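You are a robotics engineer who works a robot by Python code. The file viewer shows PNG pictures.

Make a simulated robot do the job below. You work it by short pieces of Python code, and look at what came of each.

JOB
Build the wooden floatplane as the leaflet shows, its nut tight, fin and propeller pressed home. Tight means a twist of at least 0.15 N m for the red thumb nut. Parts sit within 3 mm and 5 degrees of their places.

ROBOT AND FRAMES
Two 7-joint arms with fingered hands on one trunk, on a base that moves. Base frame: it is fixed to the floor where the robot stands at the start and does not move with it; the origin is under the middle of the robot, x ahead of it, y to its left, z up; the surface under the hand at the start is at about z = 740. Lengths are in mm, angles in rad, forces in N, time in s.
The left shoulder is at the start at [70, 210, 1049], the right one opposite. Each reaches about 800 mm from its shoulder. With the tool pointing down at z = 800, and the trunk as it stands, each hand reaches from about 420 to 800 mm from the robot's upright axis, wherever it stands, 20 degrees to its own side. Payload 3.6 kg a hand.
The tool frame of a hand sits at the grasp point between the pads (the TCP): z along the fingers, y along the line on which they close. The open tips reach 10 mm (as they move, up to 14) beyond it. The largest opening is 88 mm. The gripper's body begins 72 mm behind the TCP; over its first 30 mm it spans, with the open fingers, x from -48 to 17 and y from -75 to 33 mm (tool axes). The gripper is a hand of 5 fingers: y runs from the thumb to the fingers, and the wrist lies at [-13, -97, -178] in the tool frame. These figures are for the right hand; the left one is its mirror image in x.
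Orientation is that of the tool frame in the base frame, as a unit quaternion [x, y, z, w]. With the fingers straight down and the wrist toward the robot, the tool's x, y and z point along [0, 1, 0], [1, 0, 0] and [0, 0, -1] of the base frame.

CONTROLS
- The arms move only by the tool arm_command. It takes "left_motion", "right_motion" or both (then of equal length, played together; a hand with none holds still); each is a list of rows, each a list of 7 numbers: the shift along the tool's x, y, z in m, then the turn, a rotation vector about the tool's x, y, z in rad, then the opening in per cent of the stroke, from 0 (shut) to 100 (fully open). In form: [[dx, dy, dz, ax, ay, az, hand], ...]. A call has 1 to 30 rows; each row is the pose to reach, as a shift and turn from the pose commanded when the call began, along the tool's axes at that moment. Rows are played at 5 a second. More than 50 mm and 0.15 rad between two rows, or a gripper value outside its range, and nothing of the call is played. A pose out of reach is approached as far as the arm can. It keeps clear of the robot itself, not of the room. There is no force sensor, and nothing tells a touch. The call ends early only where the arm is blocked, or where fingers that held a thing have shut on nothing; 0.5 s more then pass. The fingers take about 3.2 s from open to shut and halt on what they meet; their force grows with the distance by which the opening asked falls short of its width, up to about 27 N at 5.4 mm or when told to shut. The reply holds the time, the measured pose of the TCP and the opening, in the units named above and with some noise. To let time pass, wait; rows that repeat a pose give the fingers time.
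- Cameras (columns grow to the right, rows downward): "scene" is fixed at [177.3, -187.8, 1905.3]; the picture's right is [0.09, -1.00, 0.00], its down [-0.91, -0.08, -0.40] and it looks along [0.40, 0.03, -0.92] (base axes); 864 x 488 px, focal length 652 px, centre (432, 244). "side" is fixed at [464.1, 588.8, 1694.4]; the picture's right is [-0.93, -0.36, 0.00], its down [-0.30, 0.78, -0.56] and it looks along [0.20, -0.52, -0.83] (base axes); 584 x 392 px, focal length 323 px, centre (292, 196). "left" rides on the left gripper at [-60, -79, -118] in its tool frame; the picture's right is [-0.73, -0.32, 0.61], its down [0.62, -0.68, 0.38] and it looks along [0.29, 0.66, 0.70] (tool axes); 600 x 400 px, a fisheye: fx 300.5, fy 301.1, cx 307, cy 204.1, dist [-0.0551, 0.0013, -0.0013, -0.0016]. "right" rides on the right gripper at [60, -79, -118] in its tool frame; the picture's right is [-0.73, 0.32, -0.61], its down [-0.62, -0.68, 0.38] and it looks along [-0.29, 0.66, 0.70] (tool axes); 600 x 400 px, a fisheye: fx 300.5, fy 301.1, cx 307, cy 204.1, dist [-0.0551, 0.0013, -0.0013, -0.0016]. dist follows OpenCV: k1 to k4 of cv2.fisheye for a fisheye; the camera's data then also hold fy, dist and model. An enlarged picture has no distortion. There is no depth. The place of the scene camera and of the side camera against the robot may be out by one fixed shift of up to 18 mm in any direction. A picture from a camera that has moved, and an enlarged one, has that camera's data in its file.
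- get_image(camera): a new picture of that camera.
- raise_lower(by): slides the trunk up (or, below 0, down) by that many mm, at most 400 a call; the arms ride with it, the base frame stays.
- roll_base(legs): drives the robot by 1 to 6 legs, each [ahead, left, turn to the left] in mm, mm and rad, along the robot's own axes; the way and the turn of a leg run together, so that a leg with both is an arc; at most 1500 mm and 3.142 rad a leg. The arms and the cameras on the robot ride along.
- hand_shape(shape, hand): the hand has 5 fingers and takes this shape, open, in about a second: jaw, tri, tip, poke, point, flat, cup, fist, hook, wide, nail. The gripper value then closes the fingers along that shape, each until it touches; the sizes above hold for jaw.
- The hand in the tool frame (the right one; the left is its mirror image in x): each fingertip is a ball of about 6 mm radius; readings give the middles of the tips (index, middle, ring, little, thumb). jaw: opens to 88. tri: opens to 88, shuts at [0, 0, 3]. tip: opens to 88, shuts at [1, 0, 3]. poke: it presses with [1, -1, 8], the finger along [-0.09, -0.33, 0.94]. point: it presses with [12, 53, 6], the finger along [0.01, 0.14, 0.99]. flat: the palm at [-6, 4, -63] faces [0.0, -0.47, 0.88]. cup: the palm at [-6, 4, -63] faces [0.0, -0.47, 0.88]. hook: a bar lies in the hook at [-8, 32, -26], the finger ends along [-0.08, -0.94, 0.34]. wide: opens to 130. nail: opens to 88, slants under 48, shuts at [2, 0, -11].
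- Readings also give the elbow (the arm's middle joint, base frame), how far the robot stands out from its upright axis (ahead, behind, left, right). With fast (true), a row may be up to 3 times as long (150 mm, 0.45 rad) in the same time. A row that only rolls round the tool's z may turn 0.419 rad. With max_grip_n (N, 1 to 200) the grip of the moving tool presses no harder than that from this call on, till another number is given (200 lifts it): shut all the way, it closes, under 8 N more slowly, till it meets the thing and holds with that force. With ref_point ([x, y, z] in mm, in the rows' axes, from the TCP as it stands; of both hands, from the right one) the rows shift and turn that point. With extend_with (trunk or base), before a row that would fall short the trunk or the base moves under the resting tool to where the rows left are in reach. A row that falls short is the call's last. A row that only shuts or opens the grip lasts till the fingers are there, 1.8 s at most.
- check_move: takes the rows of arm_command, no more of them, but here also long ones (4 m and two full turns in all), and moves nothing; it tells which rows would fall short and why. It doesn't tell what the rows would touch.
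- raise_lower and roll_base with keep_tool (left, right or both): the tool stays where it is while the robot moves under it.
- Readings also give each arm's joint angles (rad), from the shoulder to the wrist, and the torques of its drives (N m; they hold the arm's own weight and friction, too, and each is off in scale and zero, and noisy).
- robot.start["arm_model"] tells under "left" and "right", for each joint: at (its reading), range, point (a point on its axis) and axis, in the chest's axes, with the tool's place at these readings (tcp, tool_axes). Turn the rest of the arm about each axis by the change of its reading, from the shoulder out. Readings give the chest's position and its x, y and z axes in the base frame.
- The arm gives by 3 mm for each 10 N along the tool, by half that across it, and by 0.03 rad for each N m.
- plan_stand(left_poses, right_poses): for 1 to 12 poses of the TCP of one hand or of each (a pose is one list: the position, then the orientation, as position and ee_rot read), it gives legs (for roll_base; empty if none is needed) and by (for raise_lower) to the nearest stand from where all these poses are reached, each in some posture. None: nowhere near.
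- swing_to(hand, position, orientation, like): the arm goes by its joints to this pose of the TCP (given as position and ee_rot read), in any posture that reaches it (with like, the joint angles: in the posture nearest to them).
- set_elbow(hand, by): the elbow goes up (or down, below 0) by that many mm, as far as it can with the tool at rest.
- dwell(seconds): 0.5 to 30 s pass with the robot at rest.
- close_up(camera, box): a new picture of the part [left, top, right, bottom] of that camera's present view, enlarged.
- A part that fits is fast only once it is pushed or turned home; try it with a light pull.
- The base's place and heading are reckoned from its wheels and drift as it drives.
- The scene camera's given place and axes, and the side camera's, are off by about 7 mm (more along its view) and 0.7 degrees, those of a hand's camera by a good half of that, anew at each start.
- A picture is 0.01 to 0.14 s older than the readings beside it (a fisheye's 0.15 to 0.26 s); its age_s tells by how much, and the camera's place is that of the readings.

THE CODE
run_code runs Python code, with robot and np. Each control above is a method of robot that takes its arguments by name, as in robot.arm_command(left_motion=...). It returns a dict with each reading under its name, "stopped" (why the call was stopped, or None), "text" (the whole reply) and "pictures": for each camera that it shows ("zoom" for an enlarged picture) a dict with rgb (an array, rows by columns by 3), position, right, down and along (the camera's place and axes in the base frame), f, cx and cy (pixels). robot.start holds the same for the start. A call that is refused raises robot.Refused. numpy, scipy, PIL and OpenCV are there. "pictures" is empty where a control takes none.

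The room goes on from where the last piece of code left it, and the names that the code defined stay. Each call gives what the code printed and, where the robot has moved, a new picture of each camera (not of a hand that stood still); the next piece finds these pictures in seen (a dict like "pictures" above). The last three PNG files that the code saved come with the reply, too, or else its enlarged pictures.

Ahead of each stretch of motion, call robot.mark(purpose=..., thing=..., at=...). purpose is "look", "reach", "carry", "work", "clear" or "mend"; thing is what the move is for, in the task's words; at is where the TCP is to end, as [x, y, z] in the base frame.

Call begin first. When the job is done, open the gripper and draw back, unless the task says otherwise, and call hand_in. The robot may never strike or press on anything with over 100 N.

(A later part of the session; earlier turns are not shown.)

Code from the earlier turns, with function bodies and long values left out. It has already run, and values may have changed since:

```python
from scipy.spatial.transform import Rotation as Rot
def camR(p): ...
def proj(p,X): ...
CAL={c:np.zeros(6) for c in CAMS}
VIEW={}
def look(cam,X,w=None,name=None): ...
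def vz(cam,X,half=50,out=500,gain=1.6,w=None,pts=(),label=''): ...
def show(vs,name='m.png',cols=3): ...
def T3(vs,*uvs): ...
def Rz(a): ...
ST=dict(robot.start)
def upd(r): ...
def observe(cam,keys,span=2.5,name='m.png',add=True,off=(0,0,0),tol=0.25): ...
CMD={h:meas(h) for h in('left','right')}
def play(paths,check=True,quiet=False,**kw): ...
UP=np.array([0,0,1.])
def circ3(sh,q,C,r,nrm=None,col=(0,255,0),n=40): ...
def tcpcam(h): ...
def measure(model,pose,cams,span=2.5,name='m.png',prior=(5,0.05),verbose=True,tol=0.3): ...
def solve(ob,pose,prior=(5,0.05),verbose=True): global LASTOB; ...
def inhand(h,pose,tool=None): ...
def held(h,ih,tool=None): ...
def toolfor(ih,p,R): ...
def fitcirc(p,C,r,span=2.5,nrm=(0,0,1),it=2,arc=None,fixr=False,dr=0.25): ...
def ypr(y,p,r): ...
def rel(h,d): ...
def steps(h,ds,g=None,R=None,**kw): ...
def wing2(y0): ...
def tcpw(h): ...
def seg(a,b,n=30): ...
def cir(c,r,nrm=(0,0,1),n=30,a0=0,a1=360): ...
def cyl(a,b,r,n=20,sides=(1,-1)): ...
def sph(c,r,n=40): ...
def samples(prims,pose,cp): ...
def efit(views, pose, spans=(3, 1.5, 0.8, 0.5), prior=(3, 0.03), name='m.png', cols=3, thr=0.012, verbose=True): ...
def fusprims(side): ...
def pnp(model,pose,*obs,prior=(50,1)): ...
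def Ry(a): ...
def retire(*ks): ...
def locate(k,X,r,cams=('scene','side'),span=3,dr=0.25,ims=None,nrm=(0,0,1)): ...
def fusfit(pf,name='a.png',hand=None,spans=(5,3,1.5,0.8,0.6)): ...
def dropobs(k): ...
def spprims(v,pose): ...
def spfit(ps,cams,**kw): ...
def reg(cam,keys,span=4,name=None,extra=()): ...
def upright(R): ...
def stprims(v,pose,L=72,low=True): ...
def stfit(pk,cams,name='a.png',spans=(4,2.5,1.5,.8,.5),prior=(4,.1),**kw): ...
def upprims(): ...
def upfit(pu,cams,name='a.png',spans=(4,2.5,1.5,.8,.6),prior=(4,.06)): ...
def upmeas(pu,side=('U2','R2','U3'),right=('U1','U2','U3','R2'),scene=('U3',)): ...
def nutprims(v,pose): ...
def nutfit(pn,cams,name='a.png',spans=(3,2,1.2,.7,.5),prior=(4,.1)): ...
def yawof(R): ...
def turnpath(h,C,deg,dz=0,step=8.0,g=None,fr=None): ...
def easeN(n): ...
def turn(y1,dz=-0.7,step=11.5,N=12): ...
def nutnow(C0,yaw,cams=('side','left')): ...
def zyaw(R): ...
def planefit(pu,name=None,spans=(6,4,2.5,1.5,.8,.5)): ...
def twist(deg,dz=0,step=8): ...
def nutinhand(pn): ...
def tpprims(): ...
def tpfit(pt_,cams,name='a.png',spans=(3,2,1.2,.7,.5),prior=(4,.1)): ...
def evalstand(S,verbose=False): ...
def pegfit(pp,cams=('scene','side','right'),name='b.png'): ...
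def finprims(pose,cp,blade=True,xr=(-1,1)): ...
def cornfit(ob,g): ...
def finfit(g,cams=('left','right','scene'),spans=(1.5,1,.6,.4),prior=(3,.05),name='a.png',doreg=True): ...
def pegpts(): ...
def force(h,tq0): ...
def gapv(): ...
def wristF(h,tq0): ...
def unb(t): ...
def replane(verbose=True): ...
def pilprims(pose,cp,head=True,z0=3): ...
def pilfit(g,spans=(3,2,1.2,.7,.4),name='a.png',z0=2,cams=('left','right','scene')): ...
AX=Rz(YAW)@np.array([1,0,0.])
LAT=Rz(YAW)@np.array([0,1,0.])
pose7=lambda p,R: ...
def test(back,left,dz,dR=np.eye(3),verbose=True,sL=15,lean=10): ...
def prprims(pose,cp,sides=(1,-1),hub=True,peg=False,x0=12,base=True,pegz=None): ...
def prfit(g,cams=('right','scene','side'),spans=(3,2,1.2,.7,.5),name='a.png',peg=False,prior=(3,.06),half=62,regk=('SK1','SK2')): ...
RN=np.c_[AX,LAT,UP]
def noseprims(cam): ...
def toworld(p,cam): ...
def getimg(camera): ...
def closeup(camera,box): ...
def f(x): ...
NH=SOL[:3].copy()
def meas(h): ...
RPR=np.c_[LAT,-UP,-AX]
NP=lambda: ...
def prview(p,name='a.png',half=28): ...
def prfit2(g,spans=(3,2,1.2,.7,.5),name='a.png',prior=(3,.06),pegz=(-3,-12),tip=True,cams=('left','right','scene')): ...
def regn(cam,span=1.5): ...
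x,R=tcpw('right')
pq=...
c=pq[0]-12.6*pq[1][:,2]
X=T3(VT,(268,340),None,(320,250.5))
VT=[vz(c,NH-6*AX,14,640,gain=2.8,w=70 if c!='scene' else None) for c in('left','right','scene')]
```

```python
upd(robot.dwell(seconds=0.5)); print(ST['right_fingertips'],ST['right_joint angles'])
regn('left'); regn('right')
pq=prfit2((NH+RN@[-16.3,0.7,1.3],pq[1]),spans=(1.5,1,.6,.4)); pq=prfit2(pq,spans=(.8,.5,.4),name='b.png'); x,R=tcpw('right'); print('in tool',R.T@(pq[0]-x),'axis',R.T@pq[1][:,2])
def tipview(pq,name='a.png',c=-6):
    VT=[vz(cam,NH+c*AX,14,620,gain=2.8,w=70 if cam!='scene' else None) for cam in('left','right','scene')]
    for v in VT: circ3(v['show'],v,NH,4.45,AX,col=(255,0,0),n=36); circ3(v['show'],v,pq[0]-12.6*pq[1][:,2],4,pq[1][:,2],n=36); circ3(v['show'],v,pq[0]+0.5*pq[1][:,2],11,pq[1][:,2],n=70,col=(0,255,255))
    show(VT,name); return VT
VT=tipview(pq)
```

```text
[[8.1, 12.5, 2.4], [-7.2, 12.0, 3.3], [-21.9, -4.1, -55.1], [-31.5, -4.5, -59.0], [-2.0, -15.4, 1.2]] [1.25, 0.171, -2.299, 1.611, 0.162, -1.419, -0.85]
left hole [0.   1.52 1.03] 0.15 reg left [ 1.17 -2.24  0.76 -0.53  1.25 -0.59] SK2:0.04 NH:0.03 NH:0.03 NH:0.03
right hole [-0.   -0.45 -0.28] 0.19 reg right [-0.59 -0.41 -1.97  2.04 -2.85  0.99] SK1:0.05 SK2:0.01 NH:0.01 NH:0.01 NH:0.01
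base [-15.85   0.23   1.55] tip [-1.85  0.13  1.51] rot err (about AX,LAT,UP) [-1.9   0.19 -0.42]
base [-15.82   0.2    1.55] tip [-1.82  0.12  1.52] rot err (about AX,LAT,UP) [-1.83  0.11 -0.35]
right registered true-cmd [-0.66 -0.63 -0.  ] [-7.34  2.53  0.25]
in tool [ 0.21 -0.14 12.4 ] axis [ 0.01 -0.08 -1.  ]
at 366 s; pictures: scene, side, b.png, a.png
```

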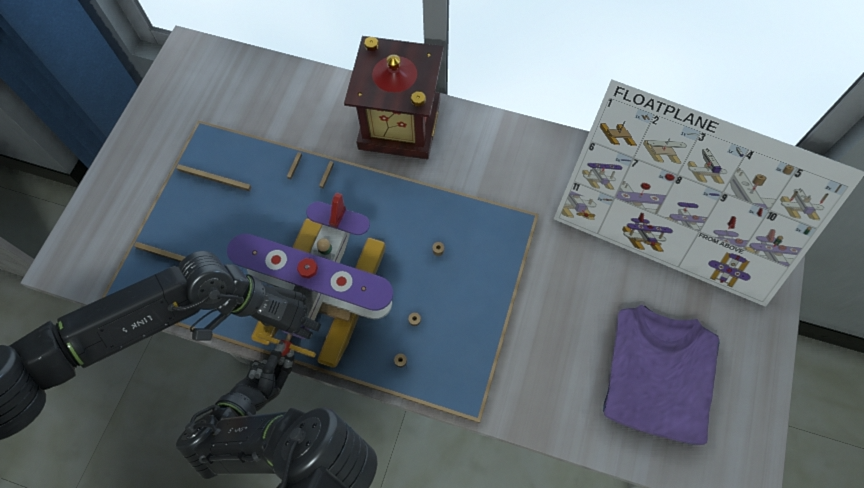

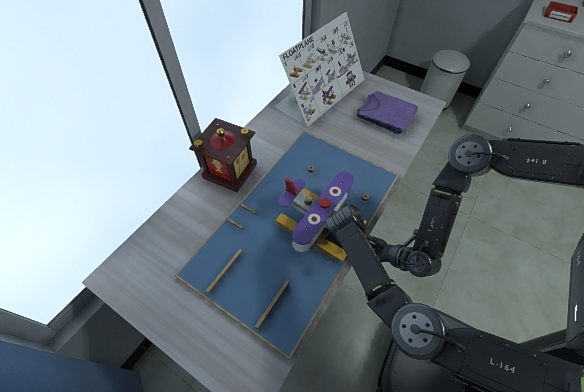

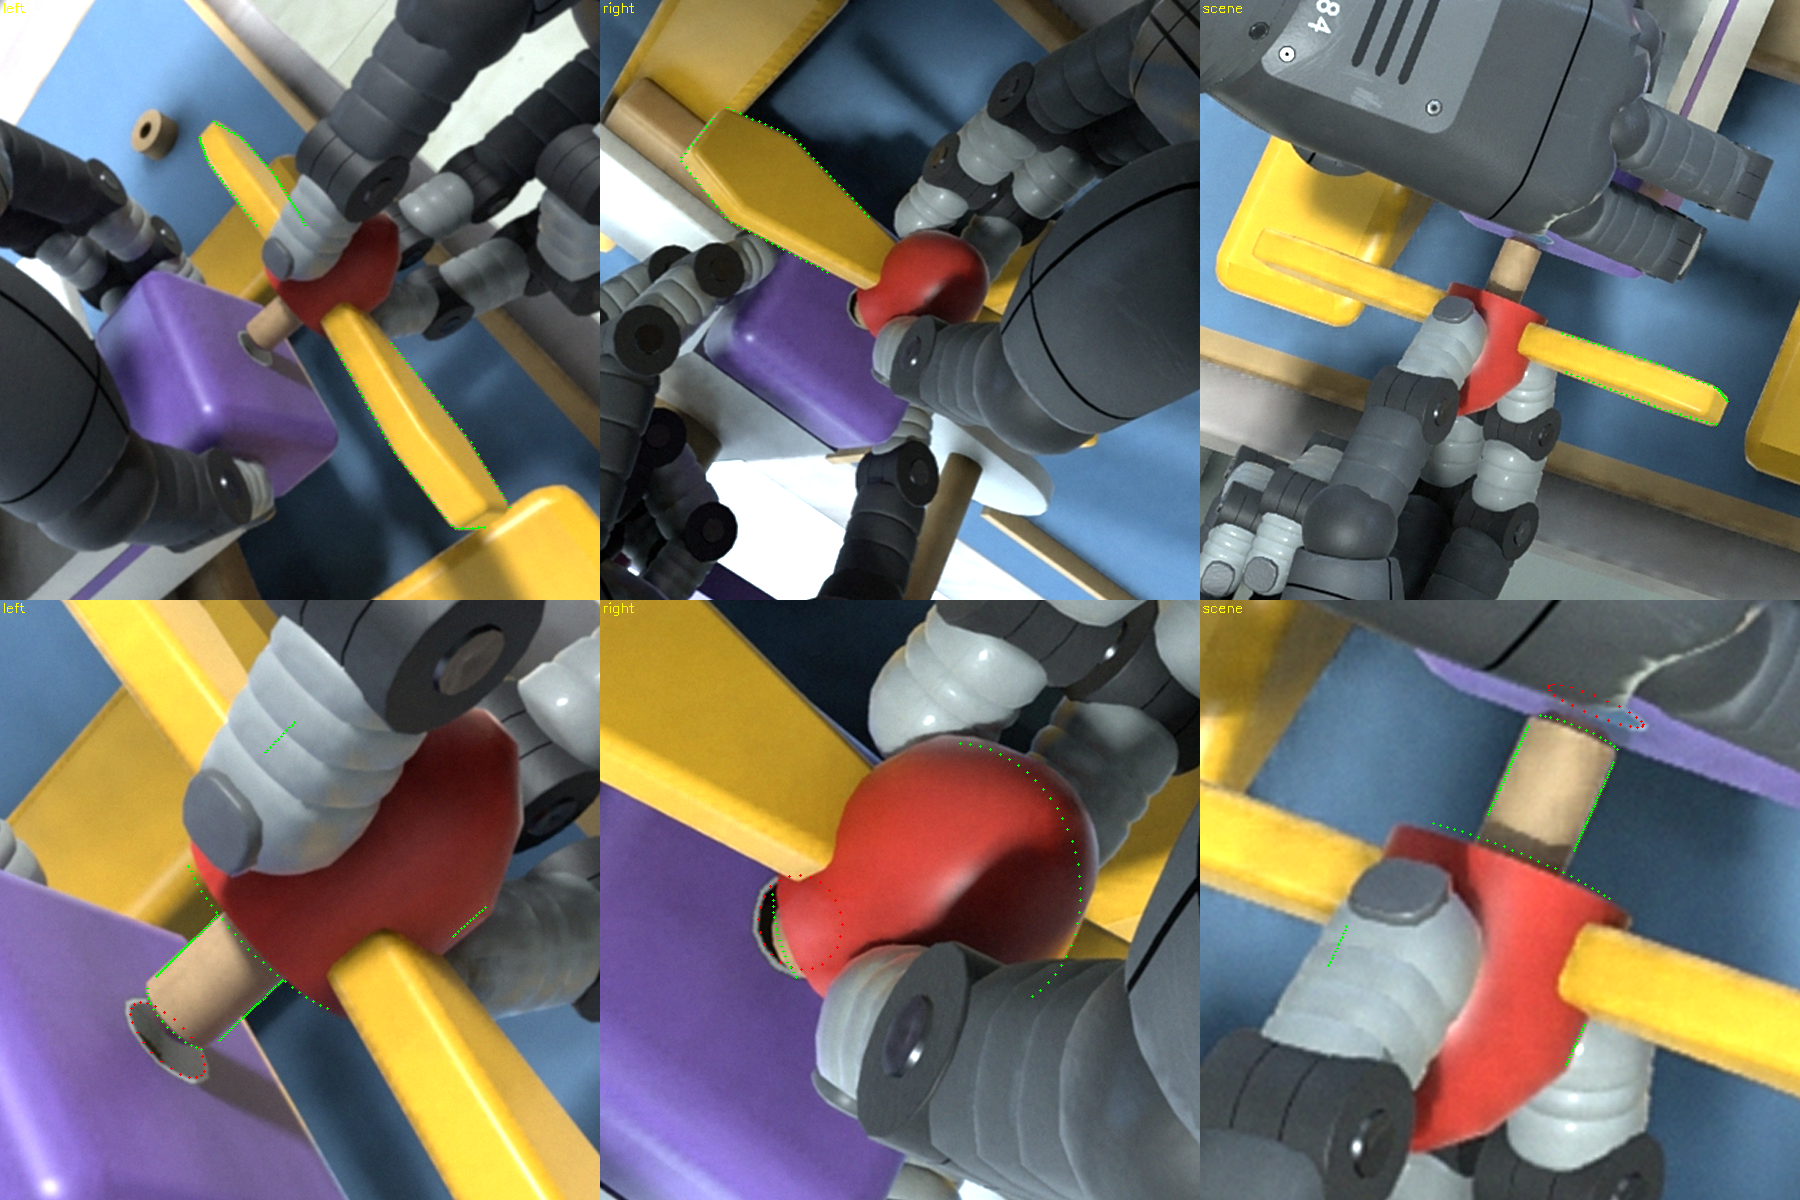

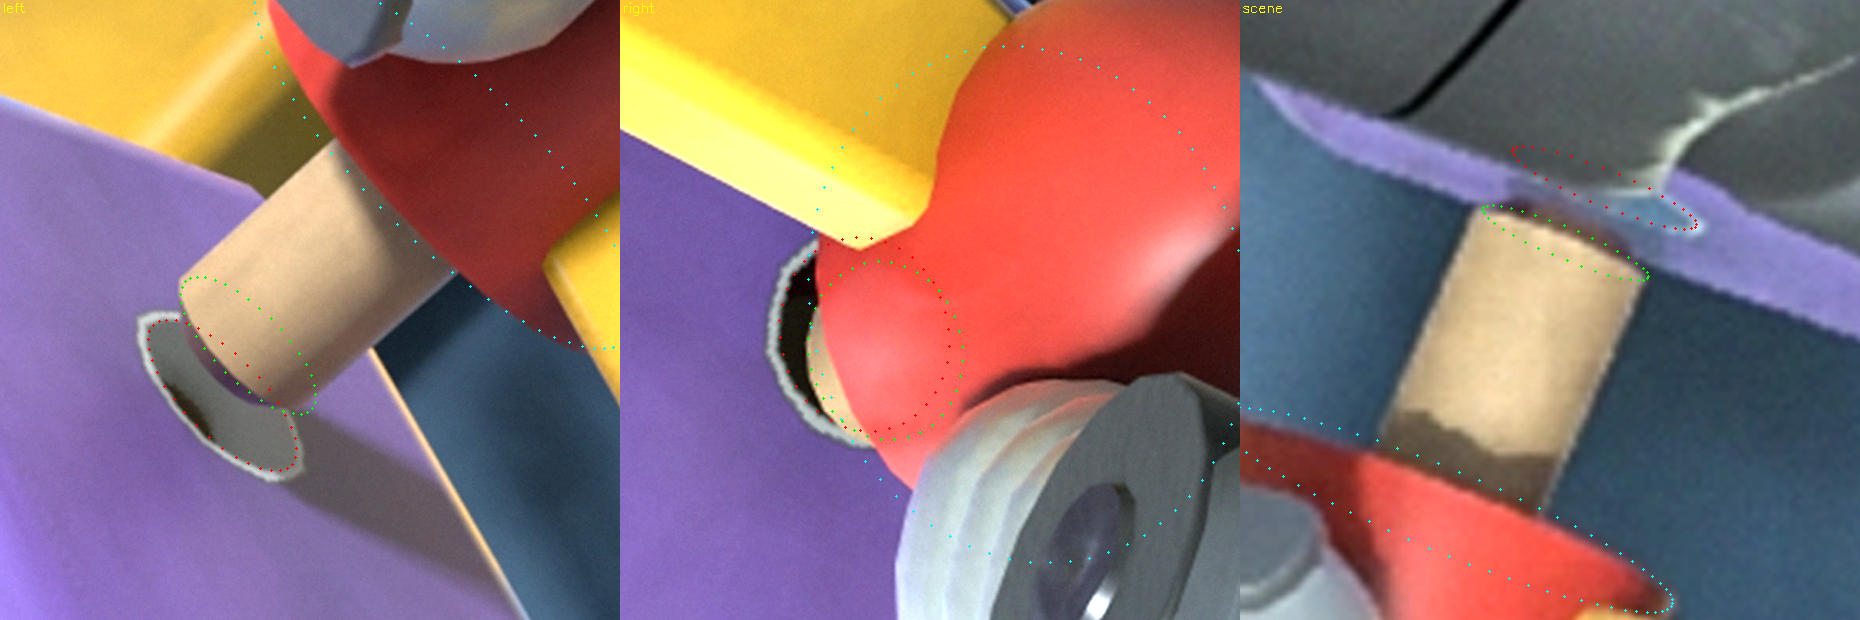

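```python
d=RN@[0.9,-0.15,-1.6]
steps('right',[d,d]); print(ST['right_fingertips'])
def regn(cam,span=1.2,off={'left':(0,1.5,1.0),'right':(0,-0.4,-0.3)}):
    import io,contextlib
    ks=['SK1','SK2'] if cam=='right' else ['SK2']
    with contextlib.redirect_stdout(io.StringIO()): reg(cam,ks)
    v=look(cam,NH,70); C,rr,e=fitcirc(v,NH+RN@off[cam],4.45,span=span,nrm=-AX,dr=0.05,fixr=True); uv=proj(v,C); print(cam,'hole',(C-NH)@RN,round(e,2),end=' ')
    reg(cam,ks,extra=[('NH',v,uv)]*3)
regn('left'); reg('right',['SK1','SK2'])
pq=prfit2((pq[0]+d,pq[1]),spans=(1.5,1,.6,.4),cams=('left','scene'),name=None); pq=prfit2(pq,spans=(.8,.5,.4),cams=('left','scene'),name=None)
VT=tipview(pq); TQR=np.array(ST['right_joint torques']); TQL=np.array(ST['left_joint torques'])
```

```text
right t 366.4 cmd [429.48  92.09 822.73] meas-cmd [ 1.12  0.11 -1.43] mrad [-5.61  3.31  0.46] w 14.7 q [1.225, 0.187, -2.271, 1.602, 0.14, -1.419, -0.874] chest z 1224.5
[[8.1, 12.5, 2.4], [-7.2, 12.0, 3.3], [-21.9, -4.1, -55.1], [-31.5, -4.5, -59.0], [-2.0, -15.4, 1.2]]
left hole [0.   1.48 1.08] 0.1 reg left [ 1.17 -2.21  0.66 -0.38  0.99 -0.68] SK2:0.04 NH:0.03 NH:0.03 NH:0.03
reg right [-1.08  0.07 -2.16 -0.09 -2.3  -1.99] SK1:0.12 SK2:0.14
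base [-15.56  -0.29  -0.11] tip [-1.56 -0.51 -0.31] rot err (about AX,LAT,UP) [-3.36  0.86 -0.89]
base [-15.56  -0.31  -0.09] tip [-1.56 -0.52 -0.28] rot err (about AX,LAT,UP) [-3.29  0.8  -0.86]
at 366 s; pictures: scene, side, a.png
```

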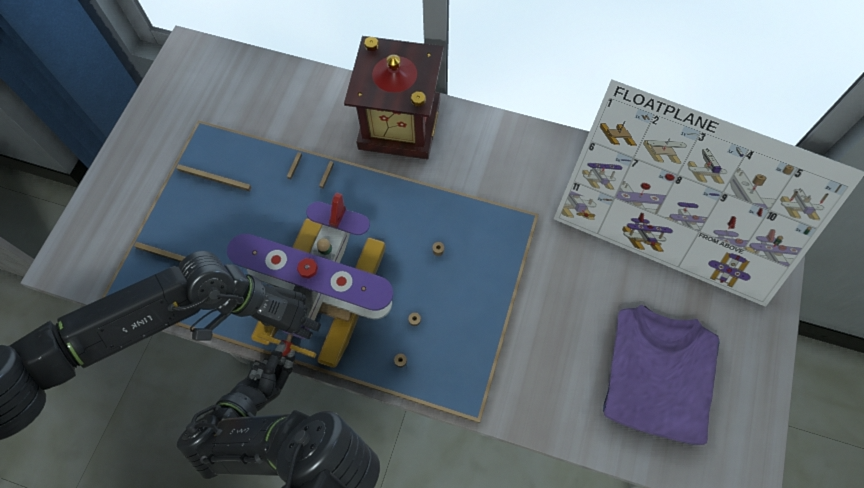

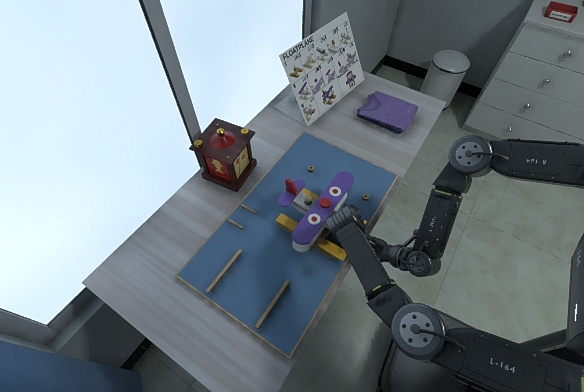

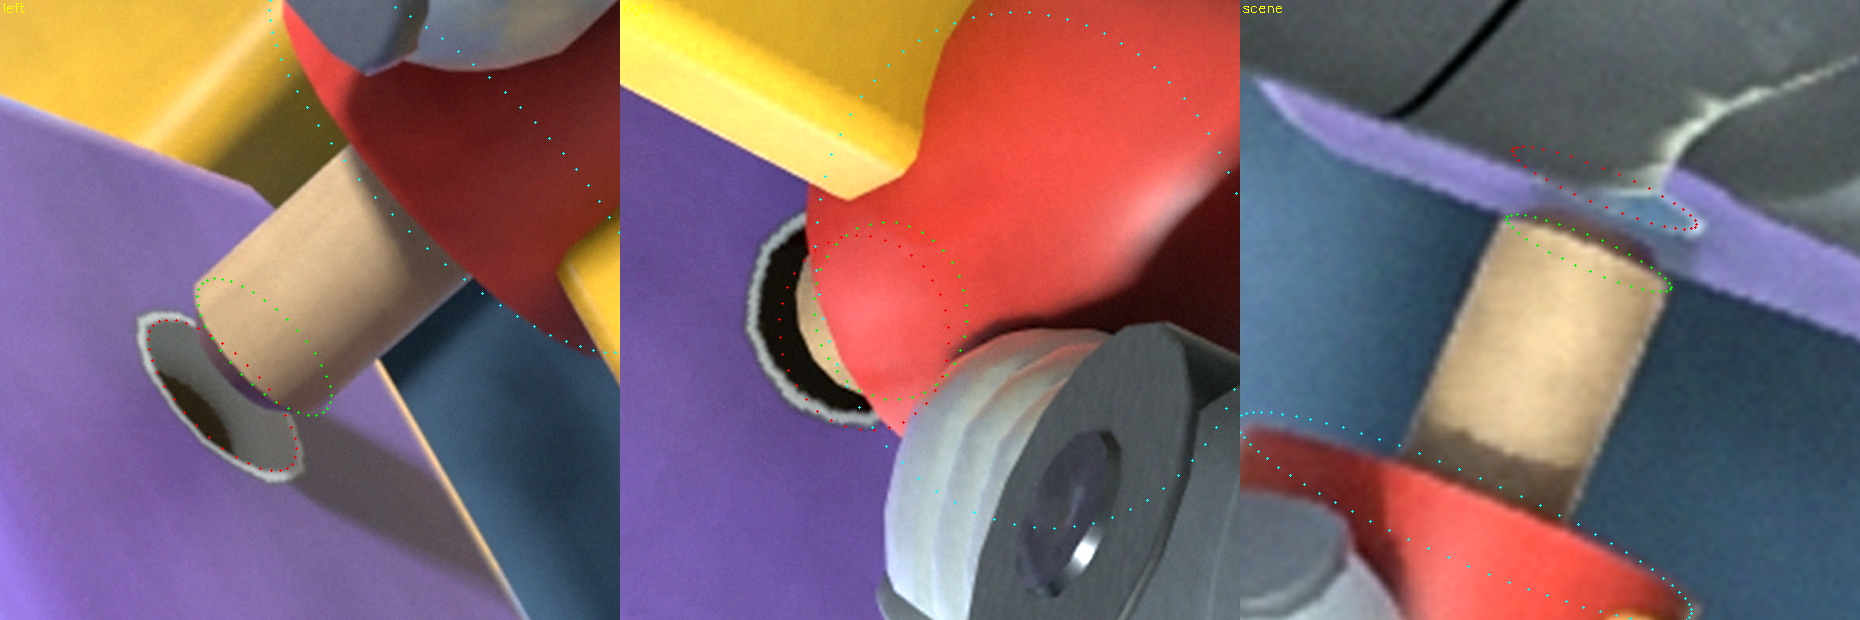

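```python
robot.mark(purpose='work',thing='propeller',at=rel('right',16*AX).tolist())
steps('right',[RN@[1.0,0.5,0.2],RN@[3,0.5,0.2],RN@[6,0.4,0.2],RN@[8.5,0.4,0.2]]); print(ST['right_fingertips']); force('right',TQR); force('left',TQL)
observe('scene',['R1b','R2b'],add=False,name=None)
LV=VIEW[('left',)+tuple(np.round(VT[0]['raw']['position'],1))]; LRAW=VT[0]['raw']; LCAM=(VT[0]['position'].copy(),camR(VT[0]))
def regl(dp=np.zeros(3)):
    # the left camera is fixed to the nose by the grip
    p=getimg('left')['pictures']['left']; vid=('left',)+tuple(np.round(p['position'],1)); R=camR(p)
    VIEW[vid]=np.r_[R.T@(LCAM[0]+dp-p['position']),1000*Rot.from_matrix(R.T@LCAM[1]).as_rotvec()]-CAL['left']
regl(); reg('right',['SK1','SK2'])
pq=prfit2((NH-7*AX,pq[1]),spans=(3,2,1.5,1,.6,.4),cams=('left','scene'),name=None,tip=False,pegz=(-3,-6)); pq=prfit2(pq,spans=(.8,.5,.4),cams=('left','scene'),name='b.png',tip=False,pegz=(-3,-6))
VT=tipview(pq)
```

```text
right t 367.6 cmd [437.81  90.35 822.93] meas-cmd [ 0.69  1.15 -1.13] mrad [-4.54  4.16  1.33] w 14.8 q [1.154, 0.241, -2.15, 1.578, 0.07, -1.403, -0.984] chest z 1224.0
[[8.1, 12.5, 2.4], [-7.2, 12.0, 3.3], [-21.9, -4.1, -55.1], [-31.5, -4.5, -59.0], [0.0, -15.7, 1.2]]
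right force exerted [0.2  0.69 0.53]
left force exerted [ 0.32  0.5  -0.43]
scene R1b [-0.06 -0.    0.  ] 18.07 0.01 True
scene R2b [-0.02 -0.01  0.  ] 18.07 0.02 True
reg right [-0.19 -0.67 -1.76  0.37 -2.56 -0.2 ] SK1:0.11 SK2:0.14
base [-7.5   0.45 -0.8 ] tip [ 6.5   0.45 -0.78] rot err (about AX,LAT,UP) [-0.59 -0.07  0.  ]
base [-7.51  0.43 -0.76] tip [ 6.49  0.44 -0.74] rot err (about AX,LAT,UP) [-0.49 -0.08  0.04]
at 368 s; pictures: scene, right, side, b.png, a.png
```

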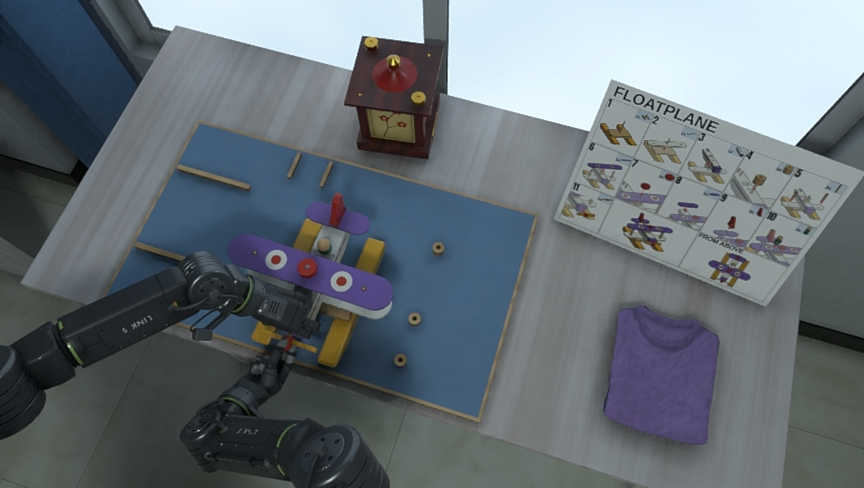

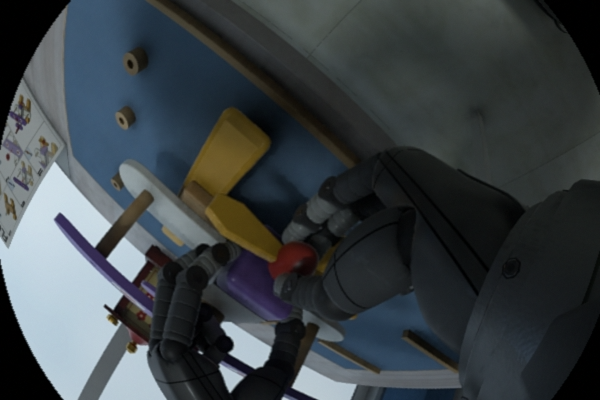

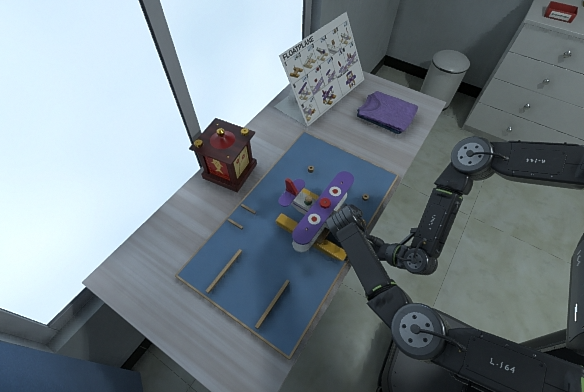

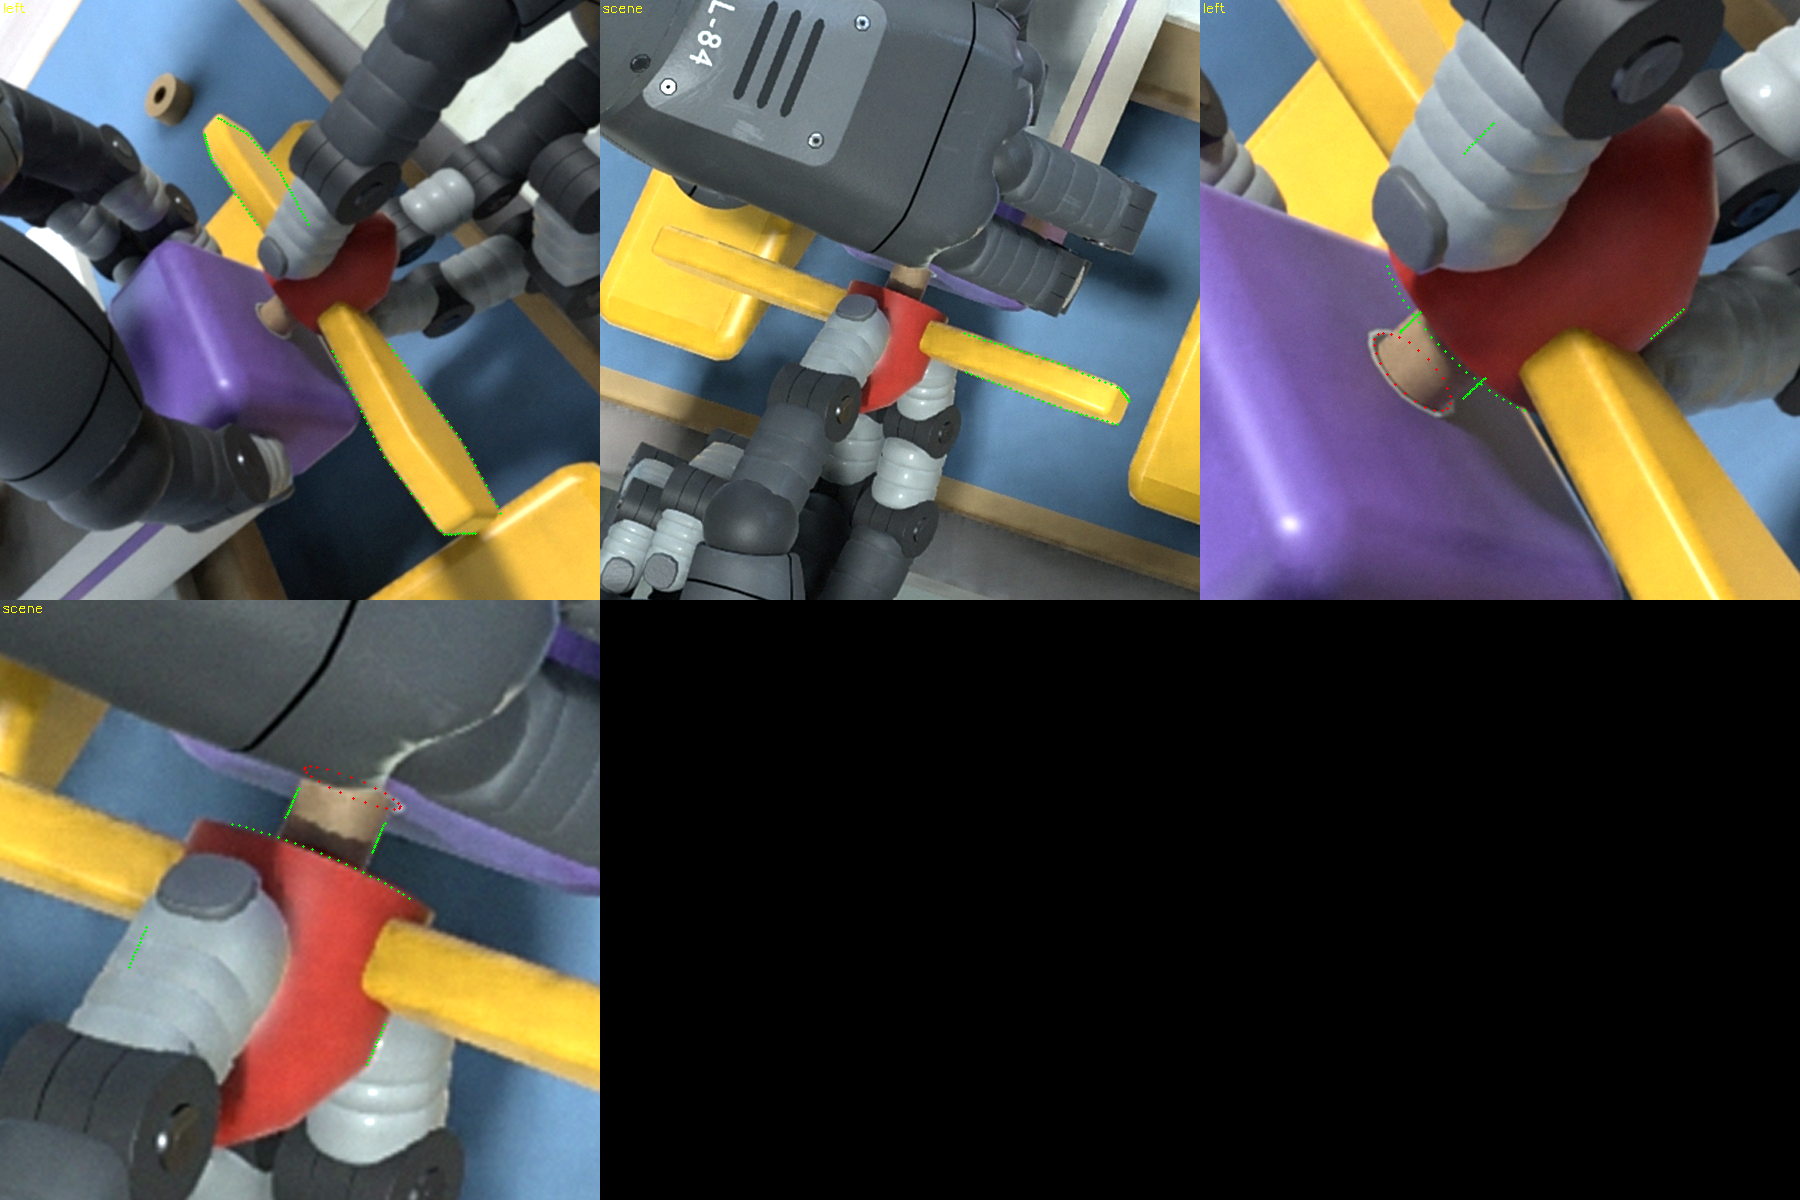

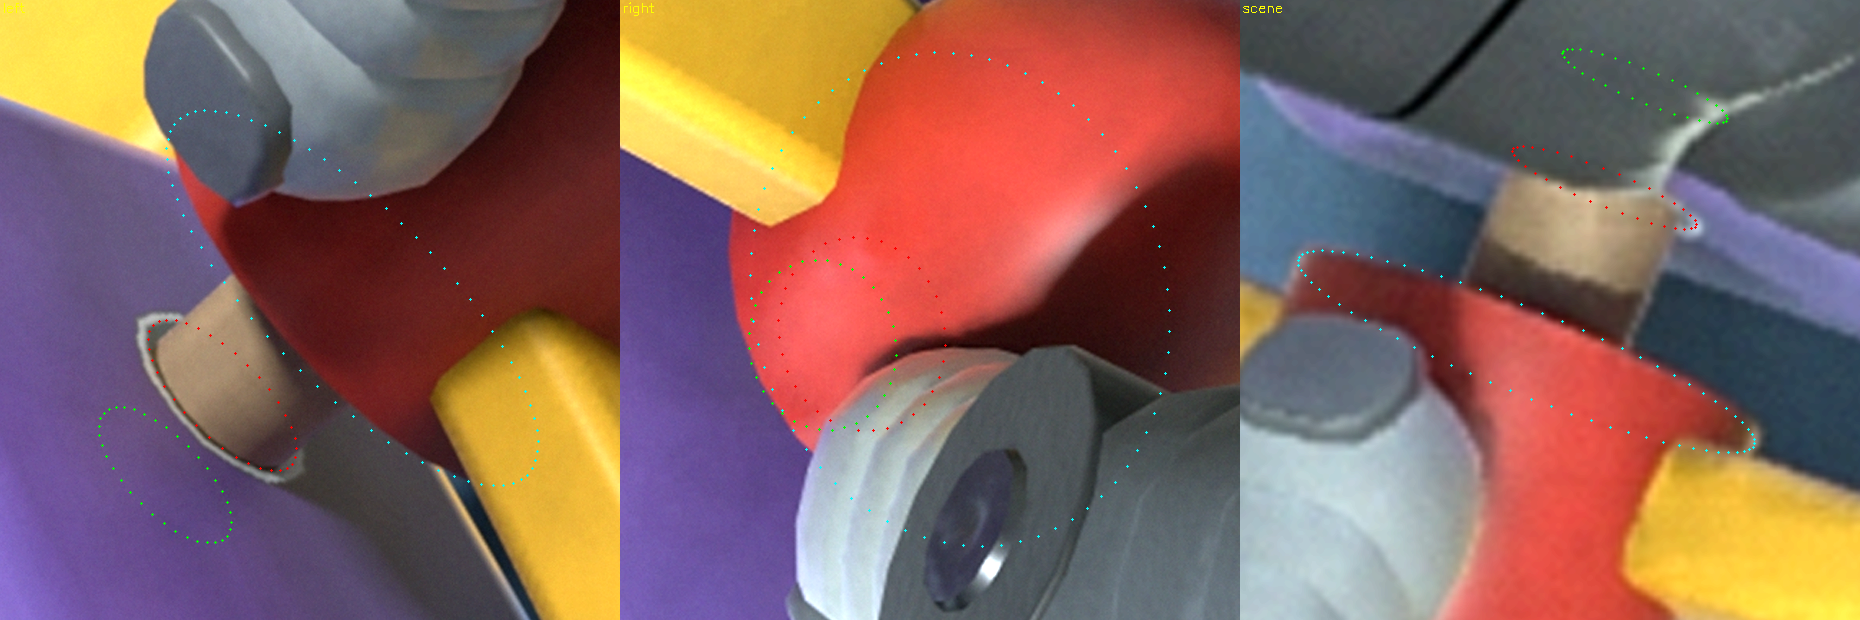

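```python
import inspect
V=[vz(cam,NH-10*AX,40,620,gain=2.4,w=200 if cam!='scene' else None) for cam in('left','right','scene')]
show(V,'a.png')
force('right',TQR); force('left',TQL)
print({k:v for k,v in ST.items() if 'tip' in k or 'open' in k or 'grip' in k})
```

```text
right force exerted [0.2  0.69 0.53]
left force exerted [ 0.32  0.5  -0.43]
{'left_fingertips': [[-7.8, 23.9, 3.2], [7.0, 23.9, 3.2], [21.7, -3.3, -55.1], [31.1, -4.9, -59.2], [-0.1, -28.9, 2.0]], 'right_fingertips': [[8.1, 12.5, 2.4], [-7.2, 12.0, 3.3], [-21.9, -4.1, -55.1], [-31.5, -4.5, -59.0], [0.0, -15.7, 1.2]]}
at 368 s; pictures: a.png
```

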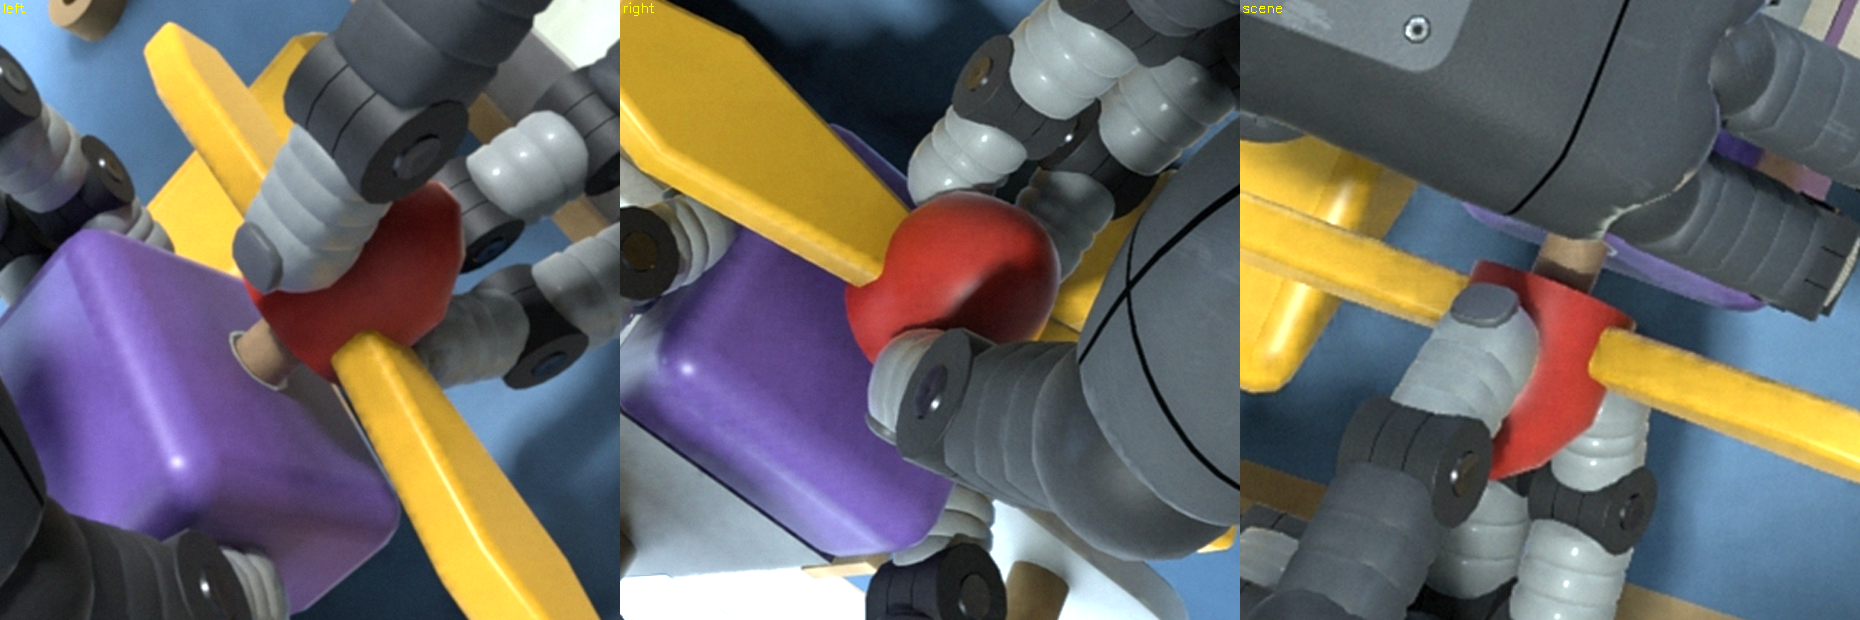

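```python
robot.mark(purpose='work',thing='propeller',at=list(CMD['right'][0]+14*AX))
steps('right',[RN@[d,0,0.3] for d in (2.5,5,7,8.5)])
force('right',TQR); force('left',TQL)
V=[vz(cam,NH-4*AX,24,620,gain=2.6,w=120 if cam!='scene' else None) for cam in('left','right','scene')]
show(V,'a.png')
```

```text
right t 368.7 cmd [446.04  88.22 823.23] meas-cmd [-1.04  0.18 -1.33] mrad [-4.54  4.16  1.33] w 15.3 q [1.155, 0.241, -2.147, 1.553, 0.072, -1.379, -0.991] chest z 1224.1
right force exerted [ 3.24  0.32 -1.69]
left force exerted [-0.65  0.76  0.09]
at 369 s; pictures: scene, right, side, a.png
```

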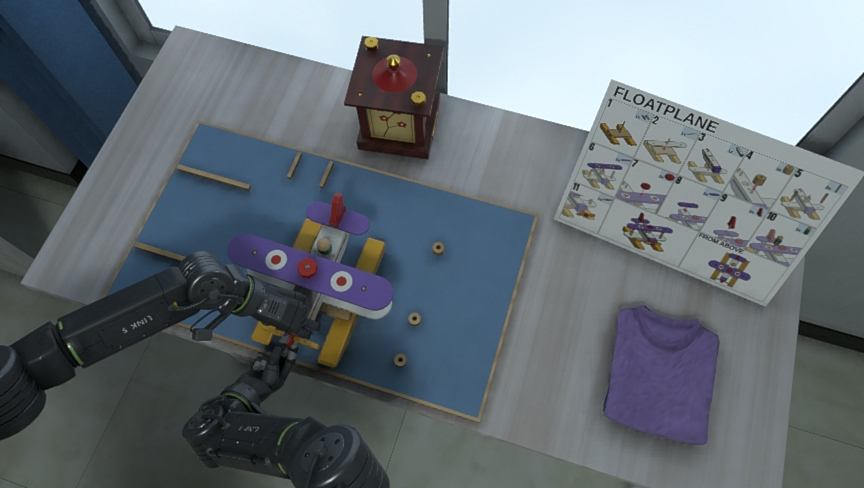

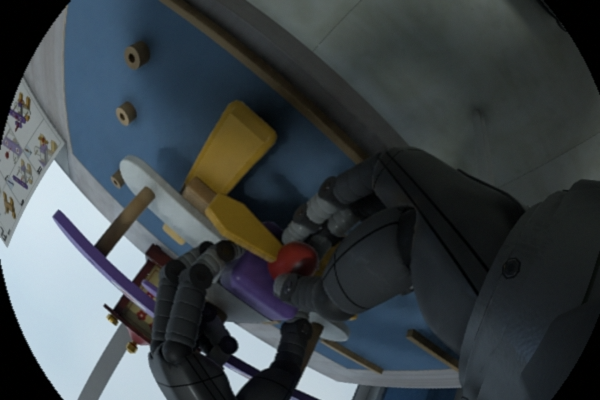

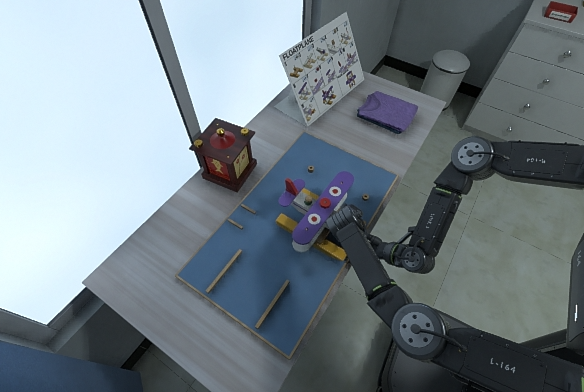

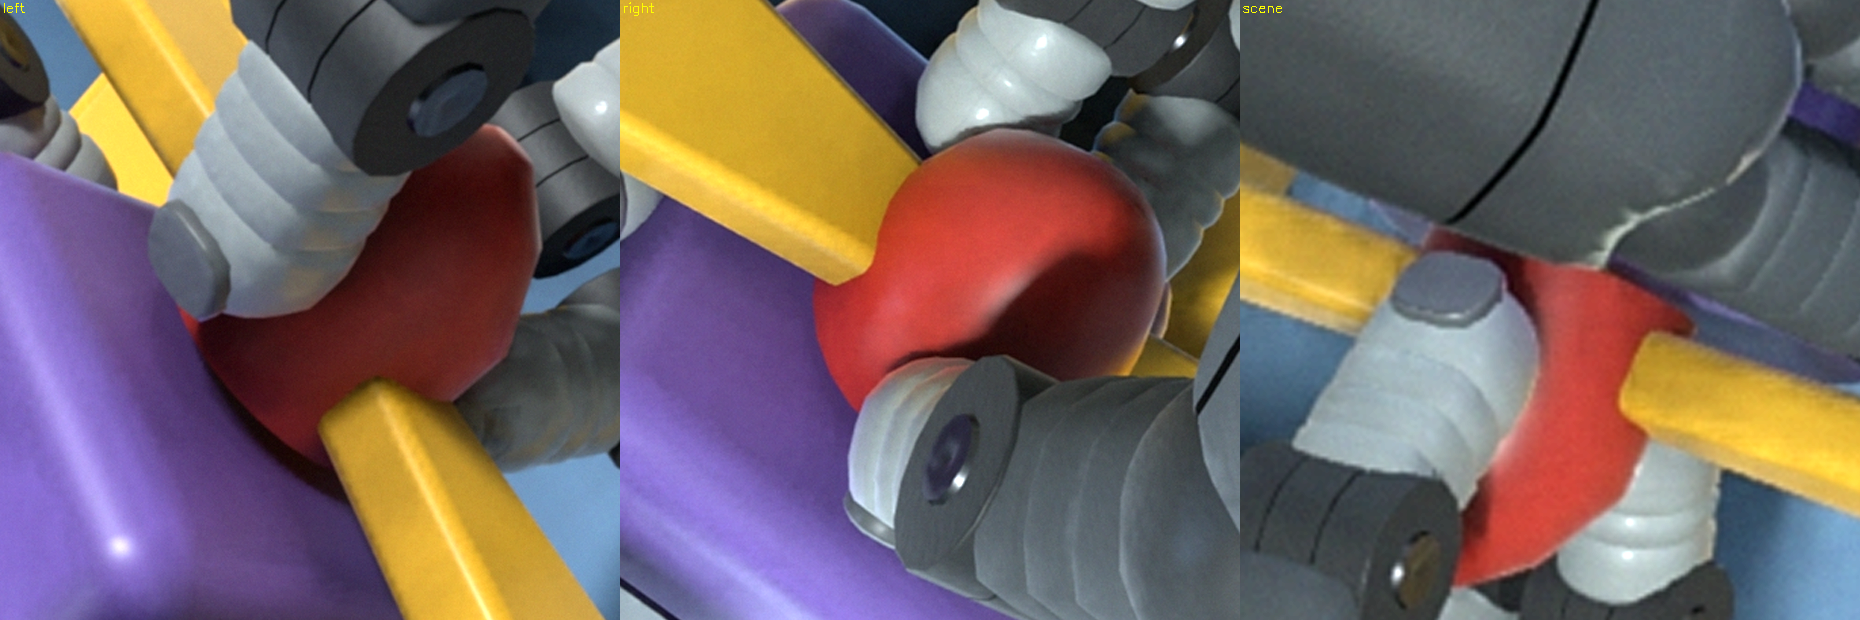

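```python
def gapviews():
    a=vz('left',NH+RN@[0,9.5,5.5],7,460,gain=3.0,w=50)
    b=vz('left',NH-4*AX,24,460,gain=2.6,w=120)
    c=vz('right',NH-4*AX,24,460,gain=2.6,w=120)
    d=vz('scene',NH-6*AX,60,460,gain=2.0)
    return [a,b,c,d]
GV0=gapviews()
pr,Rr=CMD['right']; pl,Rl=CMD['left']
PRESS0={'right':pr.copy(),'left':pl.copy()}
play({'right':[(pr+AX*d,Rr,0) for d in (1,2,3)],'left':[(pl-AX*d,Rl,0) for d in (1,2,3)]})
force('right',TQR); force('left',TQL)
GV1=gapviews()
show(GV0,'a.png'); show(GV1,'b.png')
print(ST['right_fingertips'],ST['left_fingertips'])
```

```text
right t 369.6 cmd [448.94  87.47 823.23] meas-cmd [-1.04  0.03 -2.93] mrad [-3.7   3.09  2.51] w 15.7 q [1.155, 0.239, -2.145, 1.546, 0.073, -1.372, -0.993] chest z 1224.0
left t 369.6 cmd [470.47  80.02 831.09] meas-cmd [ 1.23 -0.72  1.11] mrad [-0.19  0.91  3.33] w 36.1 q [1.044, 0.065, -1.293, 0.86, -1.607, 0.918, 1.955] chest z 1224.0
right force exerted [ 7.3  -1.3  -2.89]
left force exerted [-4.66  1.63  2.19]
[[7.3, 10.8, 3.7], [-8.2, 10.3, 2.6], [-21.9, -4.1, -55.1], [-31.5, -4.5, -59.0], [-0.5, -16.1, 1.6]] [[-7.8, 23.9, 3.2], [7.8, 24.0, 2.3], [21.7, -3.3, -55.1], [31.1, -4.9, -59.2], [1.1, -28.8, 1.8]]
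at 370 s; pictures: scene, side, a.png, b.png
```

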